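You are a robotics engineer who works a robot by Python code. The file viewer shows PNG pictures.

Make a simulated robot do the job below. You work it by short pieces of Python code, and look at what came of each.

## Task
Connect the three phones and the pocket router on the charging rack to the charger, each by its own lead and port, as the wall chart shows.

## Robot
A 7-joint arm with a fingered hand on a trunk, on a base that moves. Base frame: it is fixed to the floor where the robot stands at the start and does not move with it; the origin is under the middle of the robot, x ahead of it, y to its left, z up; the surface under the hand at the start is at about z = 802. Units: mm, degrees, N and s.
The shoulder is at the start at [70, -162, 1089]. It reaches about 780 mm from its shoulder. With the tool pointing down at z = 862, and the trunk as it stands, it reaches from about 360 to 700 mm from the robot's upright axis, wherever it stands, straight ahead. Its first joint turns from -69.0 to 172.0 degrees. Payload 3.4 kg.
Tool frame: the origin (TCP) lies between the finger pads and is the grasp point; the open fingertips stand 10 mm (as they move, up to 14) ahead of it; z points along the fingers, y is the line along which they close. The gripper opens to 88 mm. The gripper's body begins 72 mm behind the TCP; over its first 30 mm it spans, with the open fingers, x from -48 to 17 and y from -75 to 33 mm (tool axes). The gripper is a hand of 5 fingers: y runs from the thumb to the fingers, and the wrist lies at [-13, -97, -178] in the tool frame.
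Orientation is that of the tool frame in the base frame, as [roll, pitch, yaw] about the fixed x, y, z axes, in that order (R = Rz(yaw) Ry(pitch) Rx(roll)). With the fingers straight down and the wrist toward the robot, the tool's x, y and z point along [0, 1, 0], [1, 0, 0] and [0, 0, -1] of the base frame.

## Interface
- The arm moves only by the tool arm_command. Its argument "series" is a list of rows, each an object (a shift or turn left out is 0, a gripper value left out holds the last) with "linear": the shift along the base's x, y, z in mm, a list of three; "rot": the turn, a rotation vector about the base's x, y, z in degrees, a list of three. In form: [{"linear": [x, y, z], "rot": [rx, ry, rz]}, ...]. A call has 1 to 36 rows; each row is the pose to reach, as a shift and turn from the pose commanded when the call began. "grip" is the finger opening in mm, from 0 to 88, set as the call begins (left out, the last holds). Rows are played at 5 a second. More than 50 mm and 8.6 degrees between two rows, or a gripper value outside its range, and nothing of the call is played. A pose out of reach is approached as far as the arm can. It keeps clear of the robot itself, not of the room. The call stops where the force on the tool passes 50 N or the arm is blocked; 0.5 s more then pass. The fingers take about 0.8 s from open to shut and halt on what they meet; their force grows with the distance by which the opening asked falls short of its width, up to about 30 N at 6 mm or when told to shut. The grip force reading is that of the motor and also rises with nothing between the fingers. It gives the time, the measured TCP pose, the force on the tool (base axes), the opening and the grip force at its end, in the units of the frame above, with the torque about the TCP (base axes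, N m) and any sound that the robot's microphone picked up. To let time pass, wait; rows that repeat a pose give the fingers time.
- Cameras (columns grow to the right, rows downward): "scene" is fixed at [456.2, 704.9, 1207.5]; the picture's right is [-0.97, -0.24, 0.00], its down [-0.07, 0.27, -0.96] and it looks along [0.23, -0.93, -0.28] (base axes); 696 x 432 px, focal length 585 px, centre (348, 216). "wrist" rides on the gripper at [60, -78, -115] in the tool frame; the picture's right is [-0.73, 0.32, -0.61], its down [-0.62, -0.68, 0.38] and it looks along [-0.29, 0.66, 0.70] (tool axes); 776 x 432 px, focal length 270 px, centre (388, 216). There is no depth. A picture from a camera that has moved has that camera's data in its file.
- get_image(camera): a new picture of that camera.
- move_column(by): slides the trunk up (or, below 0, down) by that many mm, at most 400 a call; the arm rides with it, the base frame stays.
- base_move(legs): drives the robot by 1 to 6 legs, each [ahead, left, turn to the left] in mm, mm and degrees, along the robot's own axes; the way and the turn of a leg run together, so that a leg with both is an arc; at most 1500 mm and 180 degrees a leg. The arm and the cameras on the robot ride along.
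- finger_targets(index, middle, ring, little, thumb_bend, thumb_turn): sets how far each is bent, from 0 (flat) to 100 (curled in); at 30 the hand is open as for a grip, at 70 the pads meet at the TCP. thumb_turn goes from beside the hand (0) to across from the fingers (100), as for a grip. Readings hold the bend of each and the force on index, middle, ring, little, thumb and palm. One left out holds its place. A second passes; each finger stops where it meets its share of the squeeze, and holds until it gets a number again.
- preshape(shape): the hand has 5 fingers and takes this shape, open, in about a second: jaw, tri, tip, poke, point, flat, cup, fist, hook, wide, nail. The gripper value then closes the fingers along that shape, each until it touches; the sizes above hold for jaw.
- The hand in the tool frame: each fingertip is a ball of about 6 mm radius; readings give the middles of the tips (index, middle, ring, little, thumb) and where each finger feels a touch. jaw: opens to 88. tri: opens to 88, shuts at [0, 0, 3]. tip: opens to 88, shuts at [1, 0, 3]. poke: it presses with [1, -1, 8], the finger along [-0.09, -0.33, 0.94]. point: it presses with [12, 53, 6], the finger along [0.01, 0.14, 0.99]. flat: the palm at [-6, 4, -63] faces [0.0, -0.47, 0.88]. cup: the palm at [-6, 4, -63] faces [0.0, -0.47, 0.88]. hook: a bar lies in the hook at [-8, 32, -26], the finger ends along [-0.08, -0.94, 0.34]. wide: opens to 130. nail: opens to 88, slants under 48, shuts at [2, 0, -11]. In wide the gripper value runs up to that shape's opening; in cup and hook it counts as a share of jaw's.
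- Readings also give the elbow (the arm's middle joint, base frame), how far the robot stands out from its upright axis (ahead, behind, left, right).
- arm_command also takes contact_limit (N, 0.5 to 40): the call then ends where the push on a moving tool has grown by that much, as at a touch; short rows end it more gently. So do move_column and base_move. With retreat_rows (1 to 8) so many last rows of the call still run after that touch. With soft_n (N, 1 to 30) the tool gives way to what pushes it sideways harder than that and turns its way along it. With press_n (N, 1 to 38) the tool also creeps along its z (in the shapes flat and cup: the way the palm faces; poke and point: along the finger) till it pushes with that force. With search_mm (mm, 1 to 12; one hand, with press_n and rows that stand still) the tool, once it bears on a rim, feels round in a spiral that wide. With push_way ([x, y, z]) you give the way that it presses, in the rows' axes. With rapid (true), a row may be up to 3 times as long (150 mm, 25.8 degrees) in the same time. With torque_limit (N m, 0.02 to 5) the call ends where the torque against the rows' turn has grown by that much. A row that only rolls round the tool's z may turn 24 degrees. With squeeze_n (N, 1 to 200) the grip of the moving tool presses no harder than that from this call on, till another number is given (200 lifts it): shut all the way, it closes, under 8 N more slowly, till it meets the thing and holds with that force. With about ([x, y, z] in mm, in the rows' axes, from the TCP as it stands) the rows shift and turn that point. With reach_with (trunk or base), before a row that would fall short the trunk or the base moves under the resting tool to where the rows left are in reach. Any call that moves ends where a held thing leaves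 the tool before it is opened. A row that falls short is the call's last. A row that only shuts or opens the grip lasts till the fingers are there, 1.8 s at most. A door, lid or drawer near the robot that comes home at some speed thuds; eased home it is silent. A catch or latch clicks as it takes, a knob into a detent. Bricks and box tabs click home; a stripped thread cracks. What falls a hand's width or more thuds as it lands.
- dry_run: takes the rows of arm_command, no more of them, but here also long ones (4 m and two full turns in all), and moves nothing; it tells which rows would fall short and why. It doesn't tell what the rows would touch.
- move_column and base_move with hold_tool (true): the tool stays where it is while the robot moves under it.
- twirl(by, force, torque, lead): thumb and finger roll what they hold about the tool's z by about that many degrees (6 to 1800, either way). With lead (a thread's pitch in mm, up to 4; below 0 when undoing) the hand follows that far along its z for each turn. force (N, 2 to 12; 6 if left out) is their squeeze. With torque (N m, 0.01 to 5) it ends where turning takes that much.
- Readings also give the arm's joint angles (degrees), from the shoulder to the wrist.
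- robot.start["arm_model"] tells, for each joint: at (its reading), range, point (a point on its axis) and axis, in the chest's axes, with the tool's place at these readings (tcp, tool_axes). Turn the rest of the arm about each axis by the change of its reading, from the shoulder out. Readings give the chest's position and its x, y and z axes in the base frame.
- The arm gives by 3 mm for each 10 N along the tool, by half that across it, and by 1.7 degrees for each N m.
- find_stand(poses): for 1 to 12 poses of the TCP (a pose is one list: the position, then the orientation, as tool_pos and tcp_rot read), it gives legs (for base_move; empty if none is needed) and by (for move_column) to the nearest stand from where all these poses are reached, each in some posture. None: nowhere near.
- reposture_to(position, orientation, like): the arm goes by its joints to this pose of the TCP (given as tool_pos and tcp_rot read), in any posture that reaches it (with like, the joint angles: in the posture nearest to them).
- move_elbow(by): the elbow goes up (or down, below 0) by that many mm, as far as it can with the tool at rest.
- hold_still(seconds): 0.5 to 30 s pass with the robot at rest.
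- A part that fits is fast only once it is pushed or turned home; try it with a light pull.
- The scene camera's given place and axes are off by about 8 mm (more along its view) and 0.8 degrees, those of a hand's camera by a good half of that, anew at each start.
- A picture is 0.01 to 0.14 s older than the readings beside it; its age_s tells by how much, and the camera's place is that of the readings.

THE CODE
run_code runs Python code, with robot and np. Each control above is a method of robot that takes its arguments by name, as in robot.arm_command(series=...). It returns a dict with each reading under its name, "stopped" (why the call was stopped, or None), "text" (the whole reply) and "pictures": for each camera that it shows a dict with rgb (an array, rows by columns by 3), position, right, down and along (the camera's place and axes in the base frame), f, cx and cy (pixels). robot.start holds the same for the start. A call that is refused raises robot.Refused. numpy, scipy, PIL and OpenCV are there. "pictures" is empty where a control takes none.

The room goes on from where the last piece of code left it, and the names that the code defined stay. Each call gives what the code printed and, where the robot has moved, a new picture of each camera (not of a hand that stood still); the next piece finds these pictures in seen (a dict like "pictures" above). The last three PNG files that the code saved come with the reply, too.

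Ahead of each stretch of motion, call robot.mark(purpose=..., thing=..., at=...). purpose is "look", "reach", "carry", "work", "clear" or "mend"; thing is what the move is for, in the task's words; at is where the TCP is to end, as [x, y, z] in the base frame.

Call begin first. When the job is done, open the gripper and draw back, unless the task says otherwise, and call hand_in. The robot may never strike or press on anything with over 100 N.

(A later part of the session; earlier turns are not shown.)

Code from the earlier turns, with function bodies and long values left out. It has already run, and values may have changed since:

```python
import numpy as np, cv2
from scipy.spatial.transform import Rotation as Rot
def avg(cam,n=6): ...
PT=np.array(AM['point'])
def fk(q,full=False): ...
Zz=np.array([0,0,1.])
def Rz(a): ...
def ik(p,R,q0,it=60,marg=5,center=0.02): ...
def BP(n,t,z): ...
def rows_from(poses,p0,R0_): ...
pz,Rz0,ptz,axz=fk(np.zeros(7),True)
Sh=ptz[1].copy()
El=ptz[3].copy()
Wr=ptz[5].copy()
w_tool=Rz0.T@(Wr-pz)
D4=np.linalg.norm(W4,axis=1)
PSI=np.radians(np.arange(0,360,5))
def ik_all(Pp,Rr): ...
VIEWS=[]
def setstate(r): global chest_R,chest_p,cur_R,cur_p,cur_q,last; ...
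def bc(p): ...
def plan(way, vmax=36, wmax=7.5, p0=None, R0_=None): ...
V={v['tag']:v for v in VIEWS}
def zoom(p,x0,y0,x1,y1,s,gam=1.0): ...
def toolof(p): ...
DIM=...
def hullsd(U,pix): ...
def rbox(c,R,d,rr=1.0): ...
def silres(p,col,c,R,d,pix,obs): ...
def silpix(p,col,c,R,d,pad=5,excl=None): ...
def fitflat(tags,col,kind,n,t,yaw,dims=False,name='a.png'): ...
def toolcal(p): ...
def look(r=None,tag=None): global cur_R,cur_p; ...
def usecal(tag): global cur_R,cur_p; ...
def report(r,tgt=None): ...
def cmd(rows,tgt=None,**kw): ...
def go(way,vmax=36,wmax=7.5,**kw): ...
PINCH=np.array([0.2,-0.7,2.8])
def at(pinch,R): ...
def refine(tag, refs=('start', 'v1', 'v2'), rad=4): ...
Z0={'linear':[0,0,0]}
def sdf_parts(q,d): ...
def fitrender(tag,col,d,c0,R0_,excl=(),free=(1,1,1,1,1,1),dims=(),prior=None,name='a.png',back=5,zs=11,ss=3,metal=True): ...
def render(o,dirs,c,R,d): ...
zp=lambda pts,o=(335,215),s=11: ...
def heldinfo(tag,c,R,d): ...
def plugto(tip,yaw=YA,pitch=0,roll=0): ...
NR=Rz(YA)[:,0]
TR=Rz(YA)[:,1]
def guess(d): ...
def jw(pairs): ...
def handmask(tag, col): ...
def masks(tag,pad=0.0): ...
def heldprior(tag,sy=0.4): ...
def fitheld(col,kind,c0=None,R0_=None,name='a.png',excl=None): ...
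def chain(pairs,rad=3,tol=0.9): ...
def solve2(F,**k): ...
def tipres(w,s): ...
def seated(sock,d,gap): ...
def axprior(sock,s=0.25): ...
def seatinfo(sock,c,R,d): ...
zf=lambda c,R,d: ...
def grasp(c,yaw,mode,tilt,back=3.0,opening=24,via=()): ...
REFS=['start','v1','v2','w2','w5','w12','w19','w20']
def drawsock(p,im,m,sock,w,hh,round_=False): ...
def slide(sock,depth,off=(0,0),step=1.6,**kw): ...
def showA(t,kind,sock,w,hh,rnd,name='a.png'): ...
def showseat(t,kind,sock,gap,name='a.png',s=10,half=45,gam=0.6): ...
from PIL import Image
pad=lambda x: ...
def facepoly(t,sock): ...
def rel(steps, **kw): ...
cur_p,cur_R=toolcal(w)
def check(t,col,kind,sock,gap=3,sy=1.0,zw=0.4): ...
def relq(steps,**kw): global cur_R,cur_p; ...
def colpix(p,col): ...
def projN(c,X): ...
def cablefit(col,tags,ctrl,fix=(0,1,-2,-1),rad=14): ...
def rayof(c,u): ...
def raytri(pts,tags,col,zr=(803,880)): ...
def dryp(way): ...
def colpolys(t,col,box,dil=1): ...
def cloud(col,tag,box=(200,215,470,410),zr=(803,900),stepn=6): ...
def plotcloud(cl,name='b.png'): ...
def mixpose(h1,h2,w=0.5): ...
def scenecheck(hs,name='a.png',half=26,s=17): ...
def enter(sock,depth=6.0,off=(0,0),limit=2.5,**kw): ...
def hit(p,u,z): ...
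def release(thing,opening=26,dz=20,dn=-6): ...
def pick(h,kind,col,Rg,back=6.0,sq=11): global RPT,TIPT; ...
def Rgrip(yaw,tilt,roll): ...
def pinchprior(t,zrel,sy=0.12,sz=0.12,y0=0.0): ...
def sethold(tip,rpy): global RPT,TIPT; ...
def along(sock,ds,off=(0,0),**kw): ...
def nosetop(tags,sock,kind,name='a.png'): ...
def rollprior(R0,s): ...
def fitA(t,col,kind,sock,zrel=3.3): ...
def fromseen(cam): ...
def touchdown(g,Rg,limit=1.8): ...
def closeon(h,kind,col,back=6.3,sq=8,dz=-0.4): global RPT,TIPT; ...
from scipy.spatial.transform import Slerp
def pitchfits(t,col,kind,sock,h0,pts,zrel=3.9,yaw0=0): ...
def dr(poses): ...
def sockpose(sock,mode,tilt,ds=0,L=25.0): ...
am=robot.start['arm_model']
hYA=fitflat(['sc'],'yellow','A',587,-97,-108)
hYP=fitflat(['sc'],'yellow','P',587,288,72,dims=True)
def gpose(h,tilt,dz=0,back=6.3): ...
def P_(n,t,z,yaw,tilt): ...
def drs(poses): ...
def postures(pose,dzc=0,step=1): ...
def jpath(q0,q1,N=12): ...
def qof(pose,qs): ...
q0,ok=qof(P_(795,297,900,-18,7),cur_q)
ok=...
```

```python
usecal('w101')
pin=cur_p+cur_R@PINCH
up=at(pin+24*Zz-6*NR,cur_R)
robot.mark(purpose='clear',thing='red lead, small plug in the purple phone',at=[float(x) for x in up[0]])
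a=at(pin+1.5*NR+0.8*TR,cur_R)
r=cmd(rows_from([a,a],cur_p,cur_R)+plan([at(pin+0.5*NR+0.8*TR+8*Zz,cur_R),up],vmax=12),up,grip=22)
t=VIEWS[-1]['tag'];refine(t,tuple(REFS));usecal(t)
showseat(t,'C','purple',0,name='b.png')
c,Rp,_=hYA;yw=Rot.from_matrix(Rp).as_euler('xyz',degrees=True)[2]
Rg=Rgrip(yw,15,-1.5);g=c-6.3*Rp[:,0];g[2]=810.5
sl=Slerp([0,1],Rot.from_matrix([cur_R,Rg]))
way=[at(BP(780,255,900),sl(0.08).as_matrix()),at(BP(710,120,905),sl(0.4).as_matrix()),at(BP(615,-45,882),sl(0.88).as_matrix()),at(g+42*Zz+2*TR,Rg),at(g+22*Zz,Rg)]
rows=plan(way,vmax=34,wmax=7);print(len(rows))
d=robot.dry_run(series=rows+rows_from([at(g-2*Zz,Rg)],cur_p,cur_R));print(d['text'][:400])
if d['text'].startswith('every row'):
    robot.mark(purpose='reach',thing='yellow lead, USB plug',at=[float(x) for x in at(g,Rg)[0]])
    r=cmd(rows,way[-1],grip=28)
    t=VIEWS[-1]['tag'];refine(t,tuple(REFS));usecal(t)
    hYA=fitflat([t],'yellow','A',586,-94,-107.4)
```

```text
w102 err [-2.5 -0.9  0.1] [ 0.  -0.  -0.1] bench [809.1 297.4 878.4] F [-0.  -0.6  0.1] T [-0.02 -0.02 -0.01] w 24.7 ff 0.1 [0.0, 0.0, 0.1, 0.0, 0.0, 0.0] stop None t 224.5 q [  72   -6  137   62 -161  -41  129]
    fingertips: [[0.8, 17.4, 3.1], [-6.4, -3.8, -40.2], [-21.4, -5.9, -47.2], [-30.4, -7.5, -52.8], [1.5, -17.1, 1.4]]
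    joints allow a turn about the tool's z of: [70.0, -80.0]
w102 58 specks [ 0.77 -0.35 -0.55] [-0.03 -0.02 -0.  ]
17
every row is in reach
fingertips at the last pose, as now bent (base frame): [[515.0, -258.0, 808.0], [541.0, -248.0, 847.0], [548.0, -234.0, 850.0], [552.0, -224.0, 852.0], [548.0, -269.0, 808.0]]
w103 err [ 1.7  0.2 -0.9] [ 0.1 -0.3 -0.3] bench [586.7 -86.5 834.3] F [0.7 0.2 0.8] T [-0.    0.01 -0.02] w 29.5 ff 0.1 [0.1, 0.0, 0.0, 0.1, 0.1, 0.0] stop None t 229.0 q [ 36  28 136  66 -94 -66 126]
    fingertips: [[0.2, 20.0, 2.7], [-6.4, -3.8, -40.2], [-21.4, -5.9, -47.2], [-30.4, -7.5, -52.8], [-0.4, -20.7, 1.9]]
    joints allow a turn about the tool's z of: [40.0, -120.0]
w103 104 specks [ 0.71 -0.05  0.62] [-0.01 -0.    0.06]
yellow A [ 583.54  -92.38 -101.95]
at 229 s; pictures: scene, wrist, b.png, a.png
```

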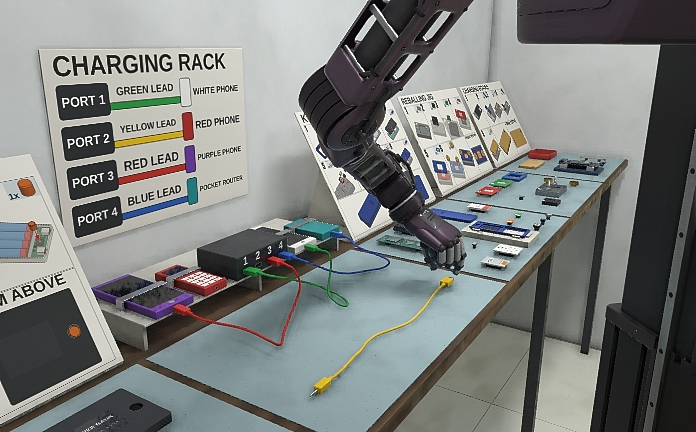

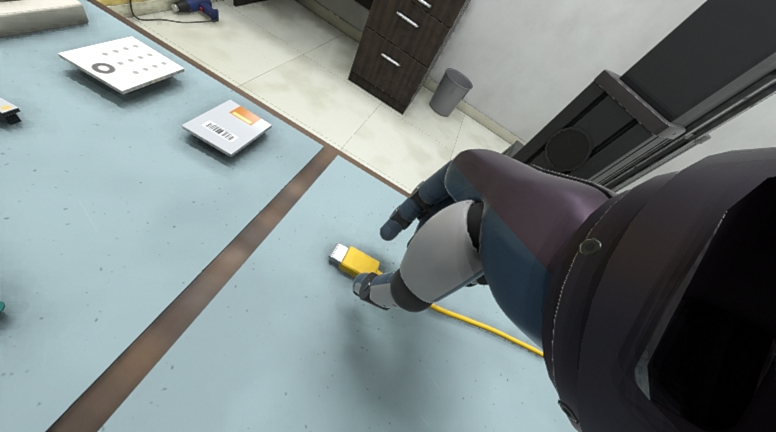

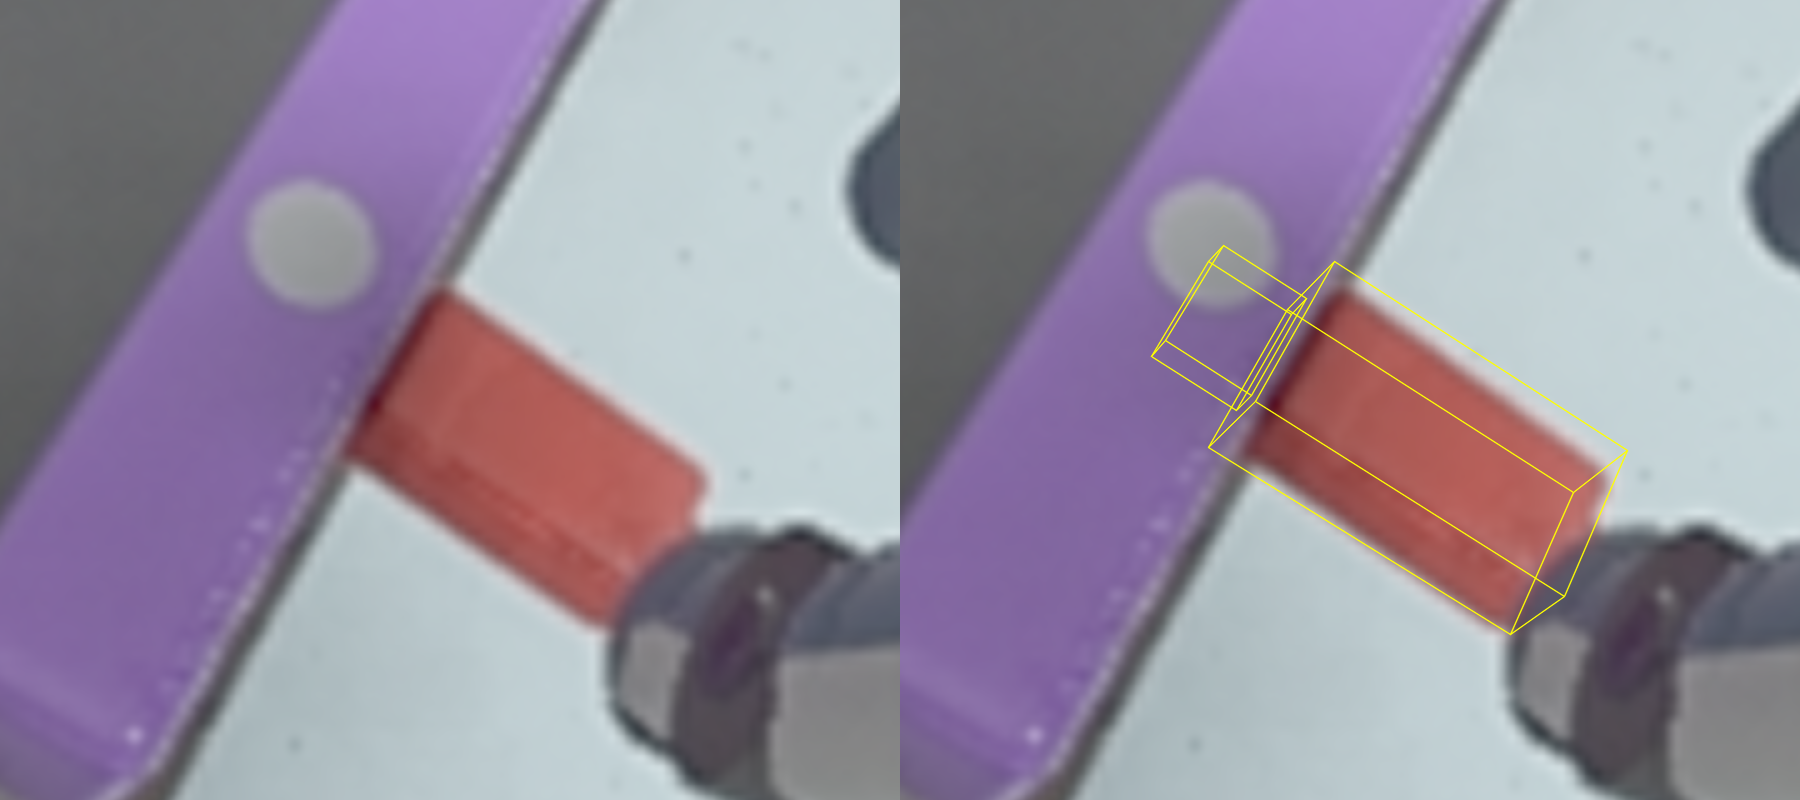

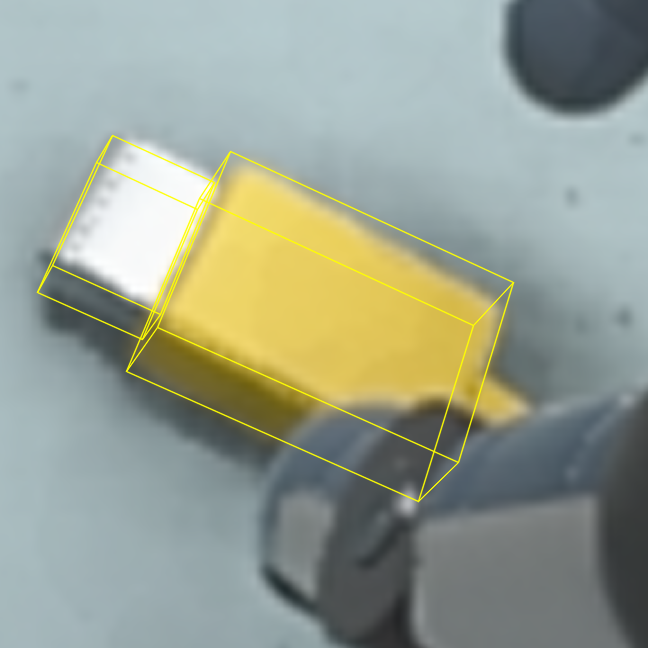

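```python
t='w103';usecal(t)
h=fitrender(t,'yellow',DIM['A'],hYA[0],Rz(-106),excl=masks(t),free=(1,1,1,0,0,1),prior=zf,name=None)
h=fitrender(t,'yellow',DIM['A'],h[0],h[1],excl=masks(t),free=(1,1,1,0,0,1),prior=zf,name='f.png',zs=7)
yw=Rot.from_matrix(h[1]).as_euler('xyz',degrees=True)[2];print(bc(h[0]),yw)
hYA=h
assert abs(yw+106)<5 and np.linalg.norm(bc(h[0])[:2]-[584,-93])<4
c,Rp,_=hYA
Rg=Rgrip(yw,15,-1.5);g=c-6.3*Rp[:,0];g[2]=810.5
r=go([at(g+4*Zz,Rg)],vmax=10)
t=touchdown(g,Rg)
hYA2=fitrender(t,'yellow',DIM['A'],hYA[0],hYA[1],excl=masks(t),free=(1,1,1,0,0,1),prior=zf,name='b.png',zs=7);print(bc(hYA2[0]),Rot.from_matrix(hYA2[1]).as_euler('xyz',degrees=True));heldinfo(t,*hYA2)
```

```text
w103 fit [ 0.01  0.7   0.02 -0.87] sd [0.03 0.06 0.08 0.17] cost 1606 1557
w103 fit [ 0.    0.05  0.03 -0.01] sd [0.03 0.06 0.09 0.17] cost 1626 1534
[584.29 -92.37 806.79] -106.8711768416465
w104 err [-0.1  1.4 -0.1] [ 0.2  0.3 -0.1] bench [583.4 -83.8 817.1] F [-0.1  0.4  0. ] T [-0.01  0.01  0.01] w 29.5 ff 0.0 [0.1, 0.0, 0.0, 0.0, 0.0, 0.0] stop None t 230.1 q [ 31  26 134  61 -90 -68 129]
    fingertips: [[0.2, 20.0, 2.7], [-6.4, -3.8, -40.2], [-21.4, -5.9, -47.2], [-30.4, -7.5, -52.8], [-0.4, -20.7, 1.9]]
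    joints allow a turn about the tool's z of: [50.0, -130.0]
w104 87 specks [-0.09 -0.91  0.85] [-0.14  0.02  0.02]
pinch [583.99 -85.91 815.2 ] [584.19 -86.08 810.5 ]
w105 err [-1.7 -1.4  1.1] [0.1 0.  0. ] bench [581.9 -86.6 812.8] F [0.5 0.3 1.5] T [ 0.01 -0.02 -0.02] w 27.5 ff 0.1 [0.0, 0.0, 0.0, 0.1, 1.3, 0.0] stop stopped in row 4: the force on the tool changed by as much as was asked; the commanded pose now lies on the row's line, as far along as the tool got t 231.5 q [ 30  26 134  60 -90 -67 129]
    fingertips: [[0.2, 20.0, 2.7], [-6.4, -3.8, -40.2], [-21.4, -5.9, -47.2], [-30.4, -7.5, -52.8], [-0.7, -20.4, 2.6]]
    touch: [-, -, -, -, [-4.1, -22.7, 10.1]]
    joints allow a turn about the tool's z of: [50.0, -130.0]
    stopped in row 4: the force on the tool changed by as much as was asked; the commanded pose now lies on the row's line, as far along as the tool got
w105 85 specks [1.5  1.2  1.47] [-0.06 -0.01  0.04]
pinch [584.05 -86.44 811.49] [584.19 -86.08 810.5 ]
w105 fit [ 0.02  0.09  0.05 -0.3 ] sd [0.02 0.06 0.08 0.1 ] cost 2932 2123
[584.37 -92.39 806.84] [   0.      0.   -107.17]
finger balls in plug axes [ -5.9 -21.    5.3] [-7.  19.4  4.1]
roll,pitch(+nose down),yaw vs rack [  0.    0.  -89.2] tip [ 584.6 -113.   806.8]
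at 231 s; pictures: scene, wrist, f.png, b.png
```

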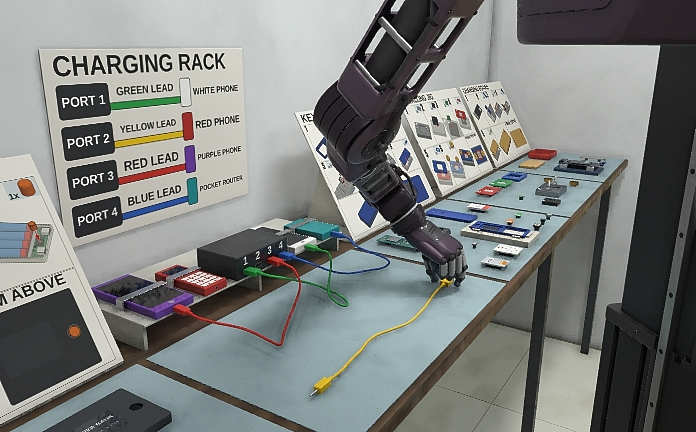

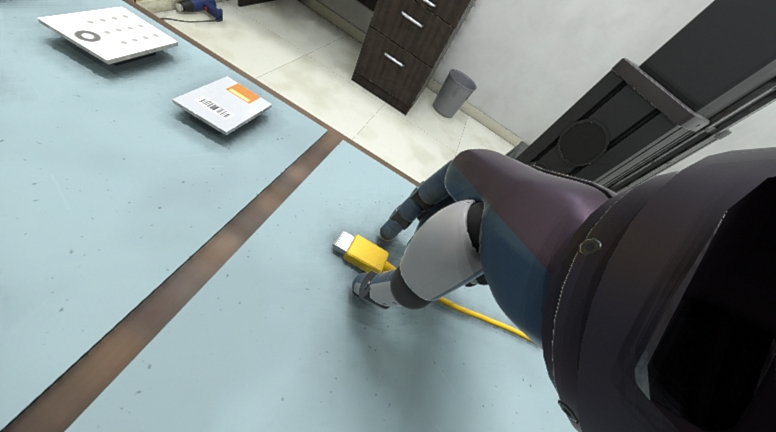

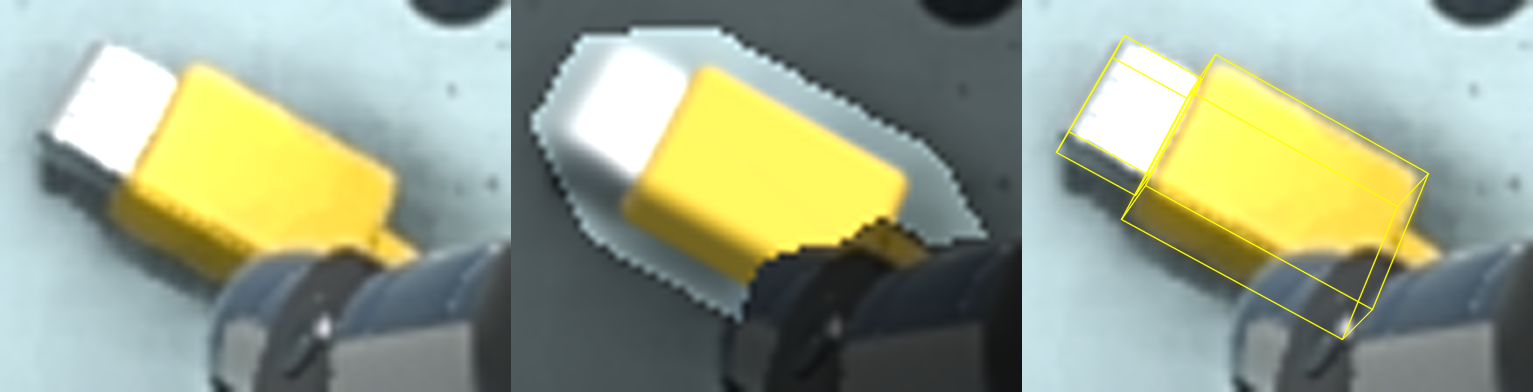

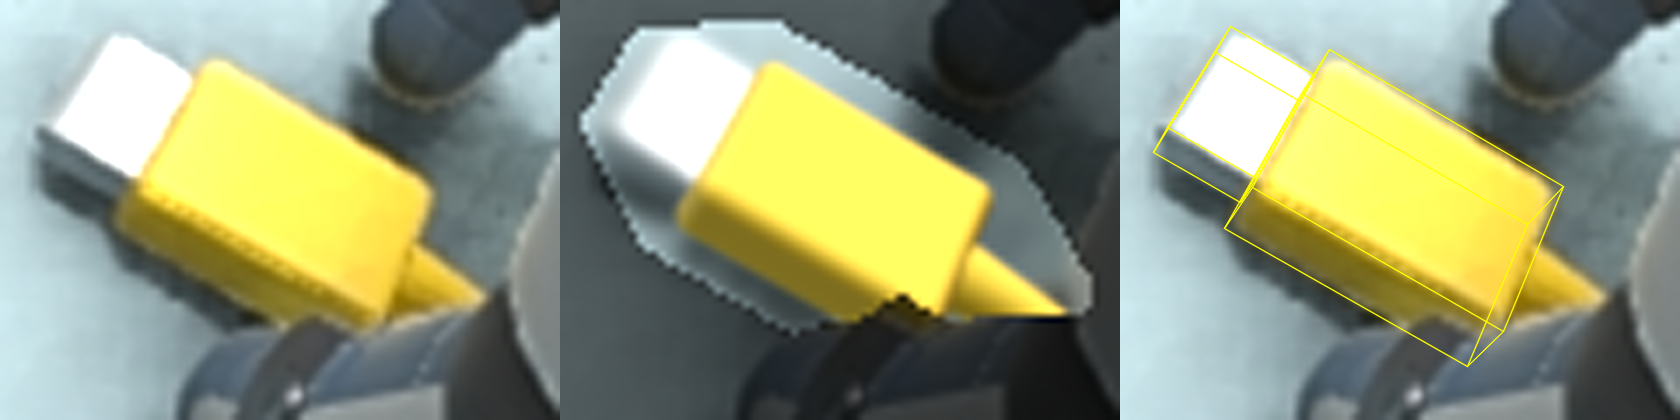

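```python
c,Rp,_=hYA2
pin=cur_p+cur_R@PINCH;e=(c-6.3*Rp[:,0]-pin)*[1,1,0];e=np.clip(e,-1.5,1.5)*0.8-0.8*Zz
row={'linear':[float(x) for x in e],'rot':[float(x) for x in 2.0*Rp[:,0]]}
r=cmd([row]*2,None,grip=0,squeeze_n=8)
t=VIEWS[-1]['tag'];refine(t,tuple(REFS));usecal(t);print('pinch',bc(cur_p+cur_R@PINCH))
hYA3=fitrender(t,'yellow',DIM['A'],c,Rp,excl=masks(t),free=(1,1,1,1,0,1),prior=zf,name='f.png',zs=7)
print(bc(hYA3[0]));TIPT,RPT=heldinfo(t,*hYA3)
V['sc']=avg('scene',10);V['sc']['tag']='sc'
im,m=zoom(V['sc'],150,215,400,365,7,0.8);Image.fromarray(im).save('c.png')
```

```text
w106 bench [581.4 -85.1 811.1] F [-0.5 -0.4  0.2] T [-0.05 -0.01  0.01] w 15.2 ff 8.1 [3.0, 0.0, 0.0, 0.0, 2.9, 0.0] stop None t 232.5 q [ 31  25 135  63 -88 -66 127]
    fingertips: [[-0.4, 11.7, 3.6], [-6.5, -3.7, -39.9], [-21.4, -5.9, -47.2], [-30.4, -7.5, -52.8], [-0.5, -12.5, 2.2]]
    touch: [[0.4, 8.3, 2.8], -, -, -, [-0.5, -8.5, 2.6]]
    joints allow a turn about the tool's z of: [50.0, -120.0]
w106 87 specks [1.46 0.41 2.34] [-0.03  0.01  0.05]
pinch [583.55 -85.73 810.75]
w106 fit [-0.31 -2.07 -0.09 -2.52  2.23] sd [0.02 0.07 0.09 0.41 0.14] cost 2187 1619
[582.3  -92.11 806.75]
finger balls in plug axes [ -7.1 -10.9   2.5] [-6.8 13.2  5. ]
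roll,pitch(+nose down),yaw vs rack [ -2.5   0.  -86.9] tip [ 583.3 -112.7  806.7]
at 232 s; pictures: scene, wrist, f.png, c.png
```

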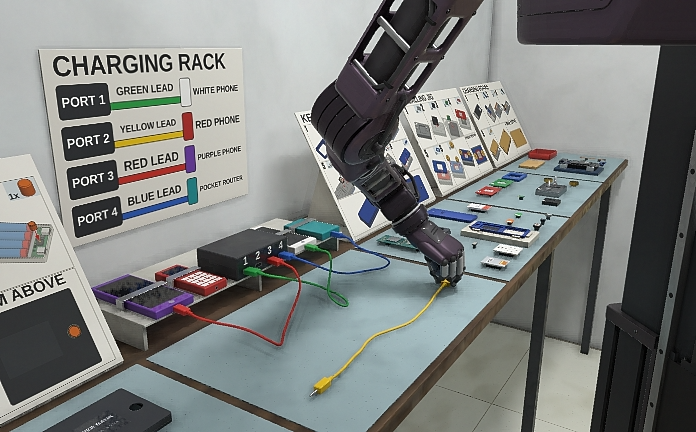

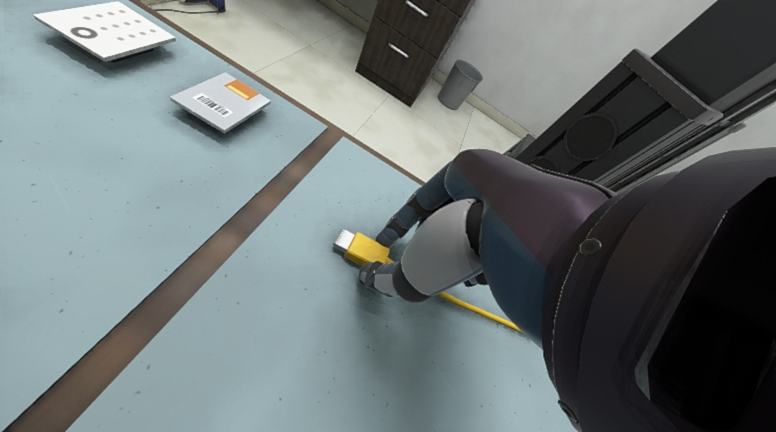

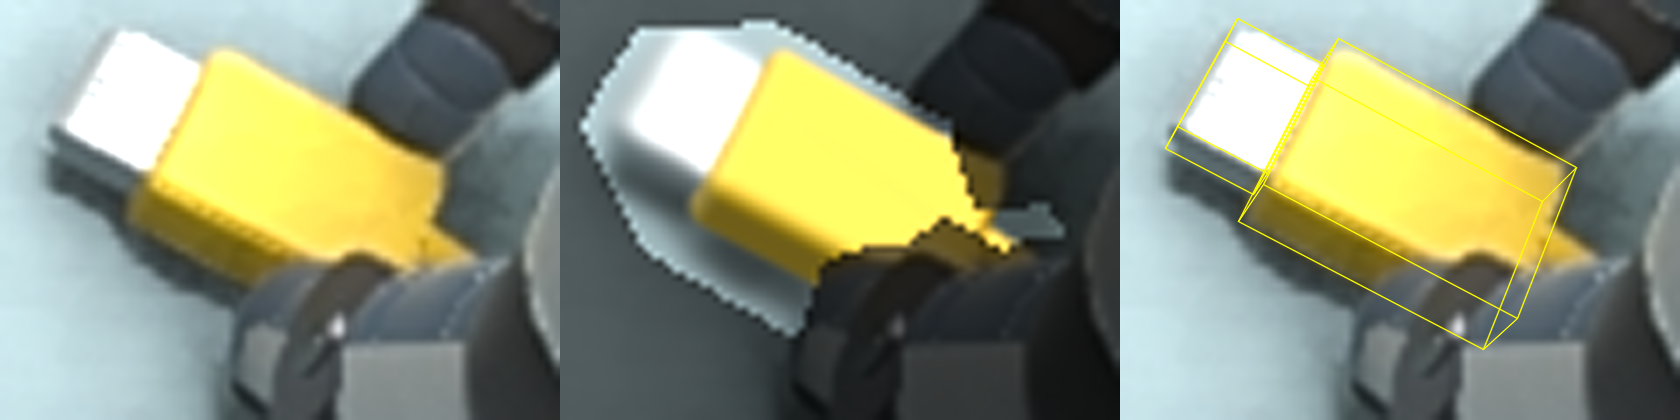

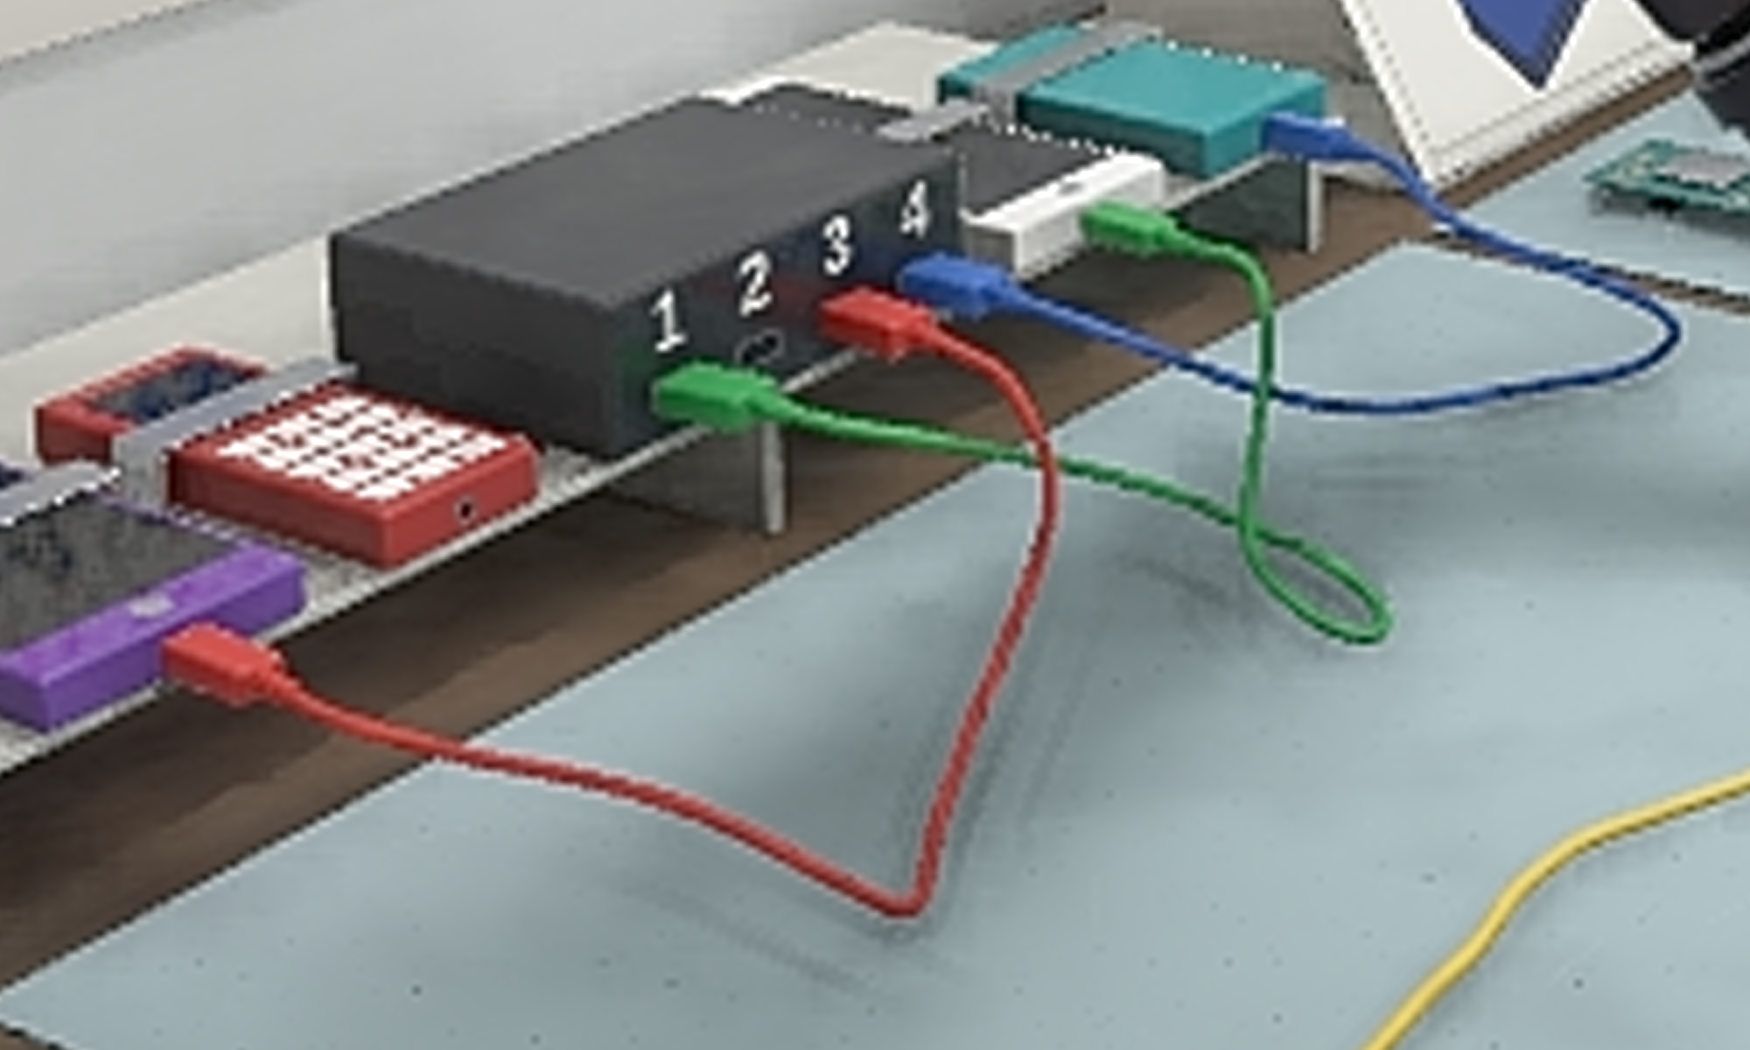

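```python
r=robot.get_image(camera='wrist')
print(r['text'][:900])
raytri([(285.7,264.3),(290,266.7),(294.3,270.7),(297.5,275.5),(299.3,280.7),(299.6,288),(298.6,295)],['w99','w101','w102'],'red')
```

```text
taken
[286. 264.] [[[809, 76, 848], [795, 93, 856]], [[808, 77, 848], [796, 92, 856]], [[809, 76, 848], [794, 95, 857]]]
[290. 267.] [[[819, 52, 833], [811, 61, 838], [790, 88, 852], [786, 93, 854]], [[810, 63, 839], [791, 88, 851], [787, 92, 854]], [[813, 60, 837], [801, 75, 845], [786, 93, 854]]]
[294. 271.] [[[773, 99, 852]], [[774, 98, 851], [772, 101, 853]], [[772, 100, 852]]]
[298. 276.] [[[761, 106, 848]], [], []]
[299. 281.] [[], [], []]
[300. 288.] [[], [], []]
[299. 295.] [[], [], []]
at 232 s; pictures: none, as the robot has not moved
```

```python
print({k:v for k,v in r.items() if k!='pictures'})
w=avg('wrist',3)
a=np.asarray(V['w106']['rgb']).astype(float)[215:305,315:420];b=w['rgb'][215:305,315:420]
Image.fromarray(cv2.resize(np.clip(np.hstack([a,b]),0,255).astype(np.uint8),None,fx=8,fy=8,interpolation=cv2.INTER_CUBIC)).save('a.png')
print(np.array(w['position'])-np.array(V['w106']['position']))
d=robot.dry_run(series=[Z0]);print(d['text'])
```

```text
{'stopped': None, 'text': 'taken', 'taken': ''}
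[0. 0. 0.]
every row is in reach
fingertips at the last pose, as now bent (base frame): [[516.0, -257.0, 809.0], [536.0, -244.0, 849.0], [543.0, -230.0, 852.0], [547.0, -220.0, 854.0], [540.0, -264.0, 810.0]]
at 232 s; pictures: scene, wrist, a.png
```

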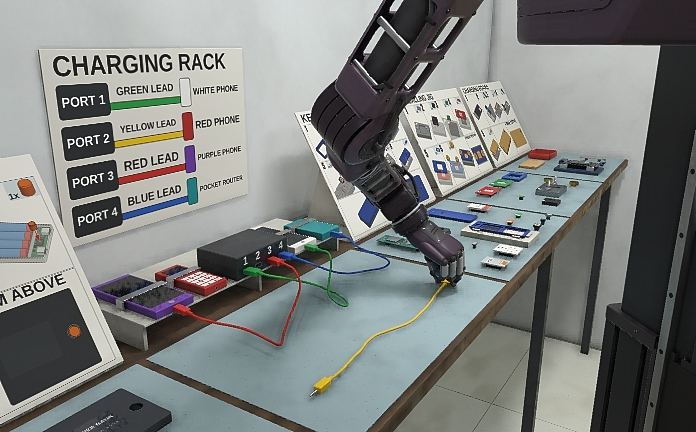

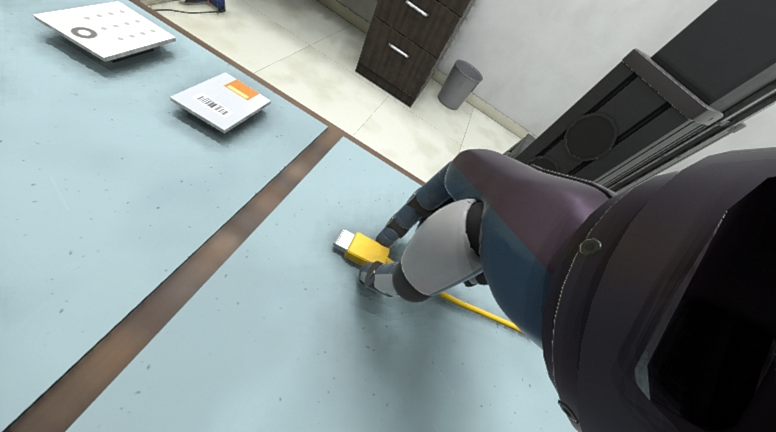

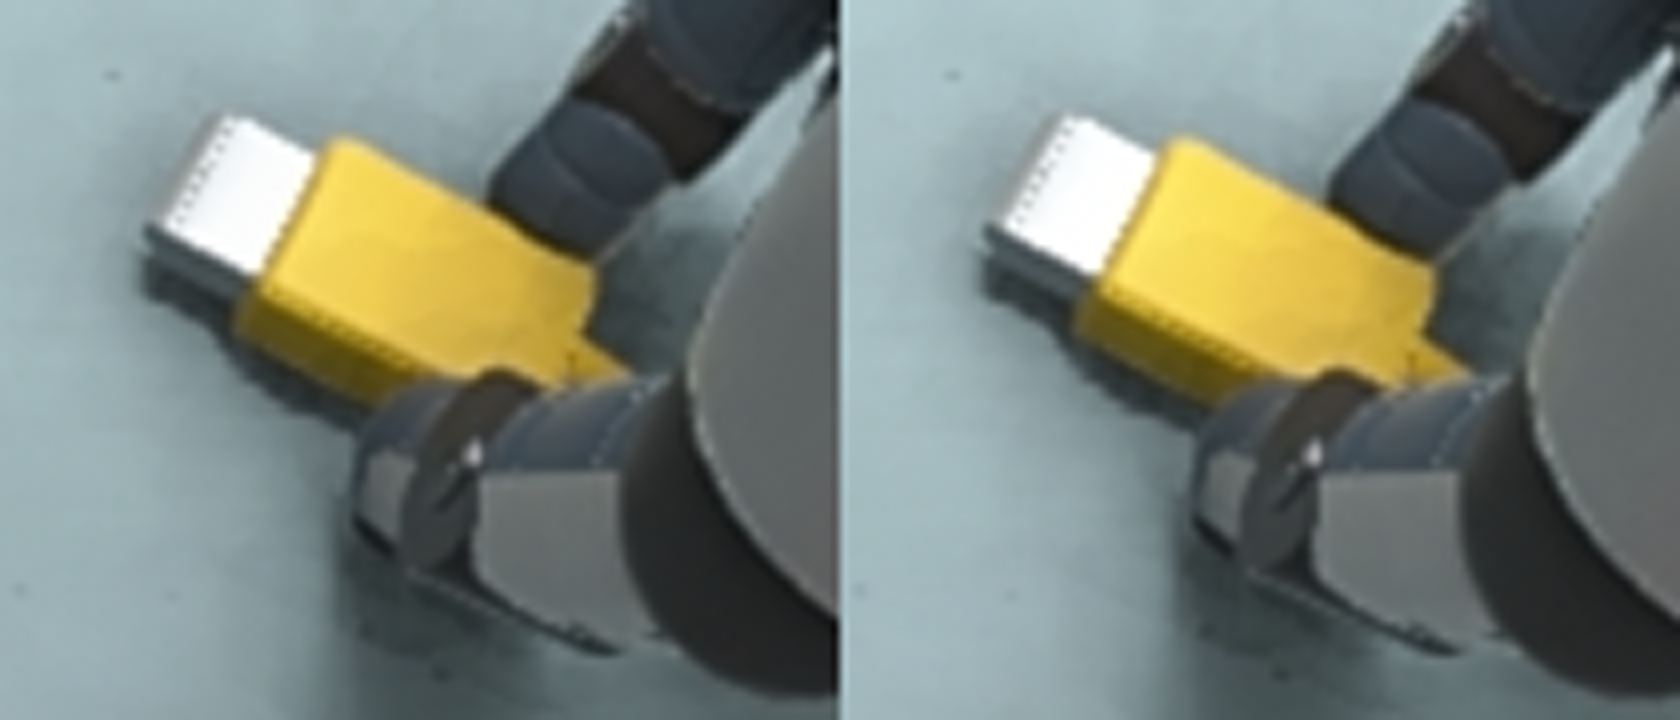

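```python
r=cmd([Z0],None,grip=0,squeeze_n=8)
t=VIEWS[-1]['tag'];refine(t,tuple(REFS));usecal(t);print('pinch',bc(cur_p+cur_R@PINCH))
hYA3=fitrender(t,'yellow',DIM['A'],hYA3[0],hYA3[1],excl=masks(t),free=(1,1,1,1,0,1),prior=zf,name='f.png',zs=7)
print(bc(hYA3[0]));TIPT,RPT=heldinfo(t,*hYA3)
```

```text
w107 bench [581.3 -85.3 811.2] F [-0.9  0.8  0.7] T [ 0.03 -0.    0.02] w 15.3 ff 3.6 [2.9, 0.0, 0.0, 0.1, 2.7, 0.0] stop None t 233.1 q [ 31  25 135  63 -88 -66 127]
    mean force: [-0.05, -0.05, -0.01]
    fingertips: [[-0.6, 13.2, 2.6], [-6.8, -3.2, -46.1], [-20.3, -6.0, -50.7], [-29.7, -7.5, -56.7], [-0.5, -12.5, 2.2]]
    touch: [[-0.2, 7.6, 3.3], -, -, -, [0.1, -8.7, 1.8]]
    joints allow a turn about the tool's z of: [50.0, -120.0]
w107 87 specks [1.48 0.43 2.28] [-0.04  0.01  0.05]
pinch [583.47 -85.89 810.8 ]
w107 fit [ 0.14 -0.61  0.04  0.32 -0.29] sd [0.02 0.06 0.09 0.38 0.14] cost 2335 1665
[581.7  -92.28 806.81]
finger balls in plug axes [ -7.5 -12.    3.4] [-6.8 13.7  5. ]
roll,pitch(+nose down),yaw vs rack [ -2.2   0.  -87.2] tip [ 582.6 -112.8  806.8]
at 233 s; pictures: scene, wrist, f.png
```

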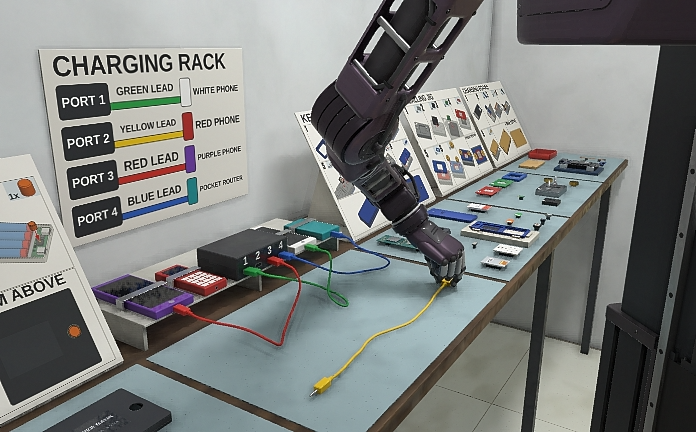

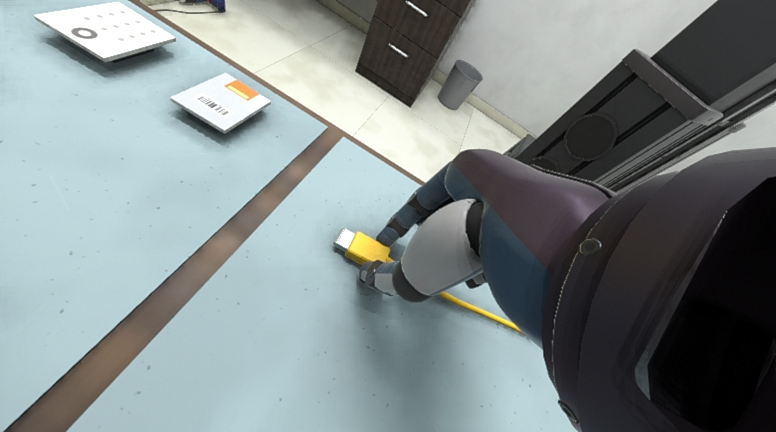

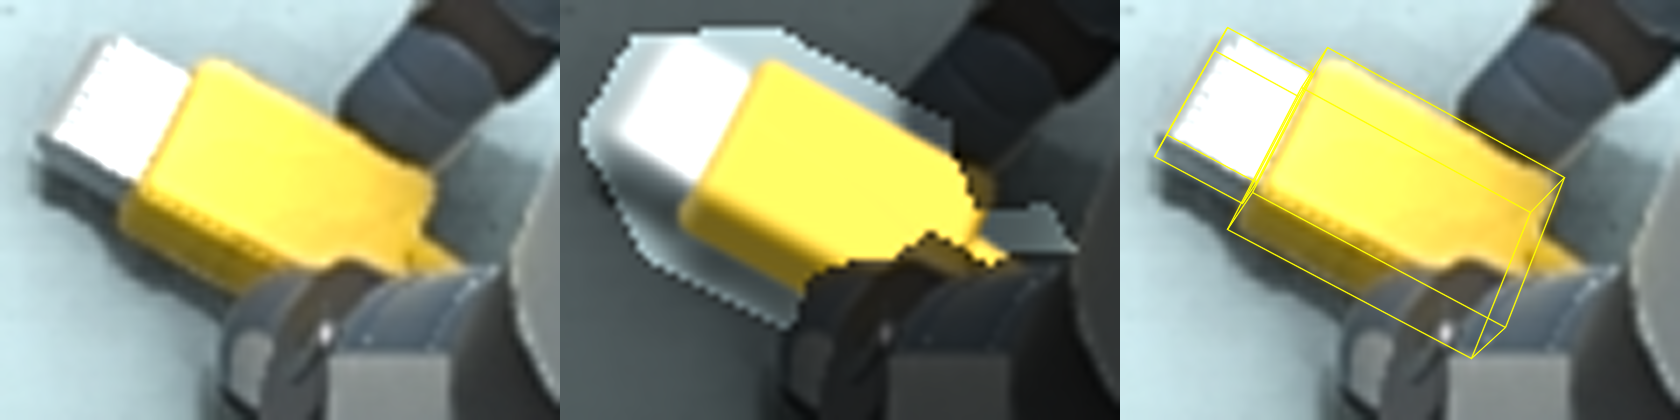

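```python
r=cmd([Z0]*3,None,grip=0,squeeze_n=8.5)
t=VIEWS[-1]['tag'];refine(t,tuple(REFS));usecal(t);print('pinch',bc(cur_p+cur_R@PINCH))
hYA3=fitrender(t,'yellow',DIM['A'],hYA3[0],hYA3[1],excl=masks(t),free=(1,1,1,1,0,1),prior=zf,name='f.png',zs=7)
print(bc(hYA3[0]));TIPT,RPT=heldinfo(t,*hYA3)
```

```text
w108 bench [581.3 -85.3 811.2] F [ 0.6 -0.4  0.2] T [ 0.   -0.01  0.01] w 14.9 ff 3.5 [2.8, 0.0, 0.0, 0.0, 2.7, 0.1] stop None t 233.8 q [ 31  25 135  63 -88 -66 127]
    mean force: [-0.16, -0.08, 0.09]
    fingertips: [[-0.6, 13.2, 2.6], [-6.6, -2.4, -46.4], [-21.1, -5.5, -51.8], [-29.9, -6.4, -56.3], [-0.4, -12.7, 2.0]]
    touch: [[0.3, 8.0, 3.1], -, -, -, [0.0, -7.9, 1.8]]
    joints allow a turn about the tool's z of: [50.0, -120.0]
w108 85 specks [1.46 0.4  2.32] [-0.04 -0.    0.05]
pinch [583.47 -85.92 810.82]
w108 fit [0.02 0.05 0.05 0.7  0.15] sd [0.02 0.06 0.08 0.38 0.14] cost 2343 1679
[581.75 -92.3  806.86]
finger balls in plug axes [ -7.5 -12.    3.6] [-6.7 13.9  5. ]
roll,pitch(+nose down),yaw vs rack [ -1.5   0.  -87.1] tip [ 582.7 -112.9  806.8]
at 234 s; pictures: scene, wrist, f.png
```

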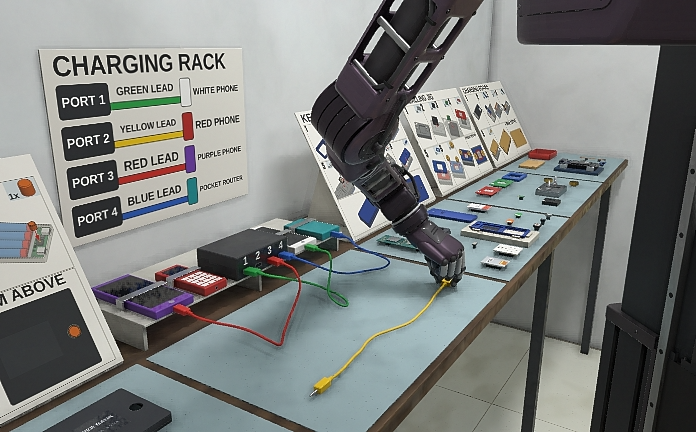

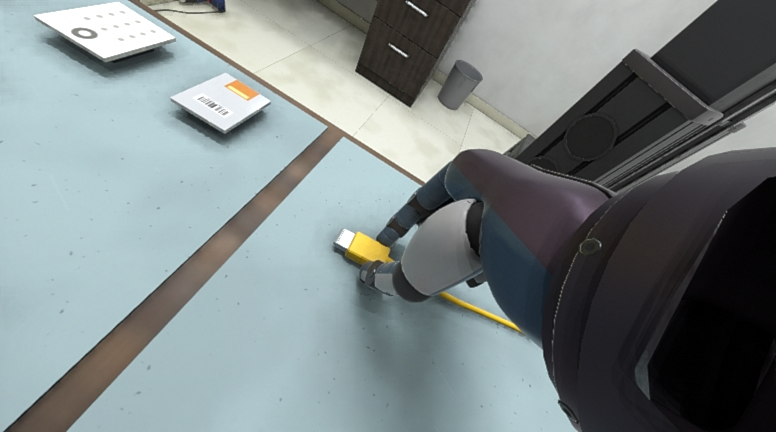

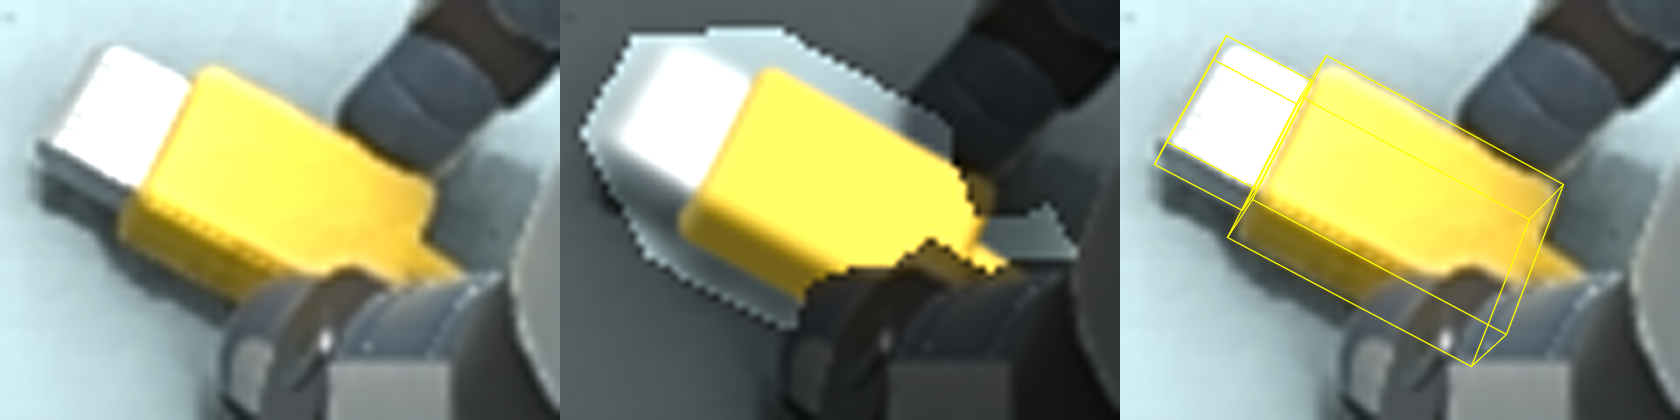

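```python
robot.mark(purpose='mend',thing='yellow lead, USB plug: weak pinch',at=[float(x) for x in cur_p])
r=cmd([Z0],None,grip=21)
t=VIEWS[-1]['tag'];refine(t,tuple(REFS));usecal(t)
h=fitrender(t,'yellow',DIM['A'],hYA3[0],Rz(-105),excl=masks(t),free=(1,1,1,0,0,1),prior=zf,name=None);heldinfo(t,*h)
hYA3=closeon(h,'A','yellow',dz=-0.4)
```

```text
w109 bench [581.3 -85.3 811.3] F [-1.  -0.6  0.2] T [-0.01  0.01  0.01] w 22.5 ff 0.0 [0.1, 0.0, 0.0, 0.1, 0.1, 0.1] stop None t 235.0 q [ 31  25 135  63 -88 -66 127]
    mean force: [0.15, -0.13, -0.02]
    fingertips: [[-0.4, 16.9, 3.2], [-7.2, -1.6, -43.8], [-19.2, -6.2, -47.9], [-30.0, -5.9, -53.7], [0.2, -16.8, 2.0]]
    joints allow a turn about the tool's z of: [50.0, -120.0]
w109 86 specks [1.46 0.41 2.21] [-0.03  0.01  0.04]
w109 fit [-0.2   0.48  0.07  0.08] sd [0.02 0.06 0.08 0.11] cost 2664 1952
finger balls in plug axes [ -7.2 -16.    3.3] [-5.8 17.6  4.7]
roll,pitch(+nose down),yaw vs rack [  0.    0.  -86.9] tip [ 583.2 -112.6  806.9]
w110 bench [580.1 -84.8 812.5] F [-1.2 -0.6  0.9] T [0.01 0.   0.  ] w 14.2 ff 8.1 [6.1, 0.0, 0.0, 0.1, 5.5, 0.0] stop None t 235.9 q [ 31  25 135  63 -88 -66 127]
    fingertips: [[-0.2, 11.2, 3.8], [-6.2, -3.4, -42.1], [-19.2, -6.2, -47.9], [-30.0, -6.9, -53.2], [0.1, -12.6, 1.4]]
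    touch: [[0.3, 8.1, 3.8], -, -, -, [-0.4, -8.9, 2.0]]
    joints allow a turn about the tool's z of: [50.0, -110.0]
w110 85 specks [1.19 0.51 0.68] [-0.07 -0.07  0.05]
pinch [582.17 -85.37 810.37]
w110 fit [-0.11 -0.54 -0.08 -1.57 -0.05] sd [0.02 0.06 0.08 0.36 0.16] cost 2081 1586
[581.67 -91.99 806.86]
finger balls in plug axes [ -7.1 -11.1   2.1] [-6.7 12.6  5.2]
roll,pitch(+nose down),yaw vs rack [ -1.6  -0.  -87. ] tip [ 582.7 -112.5  806.9]
at 236 s; pictures: scene, wrist, f.png
```

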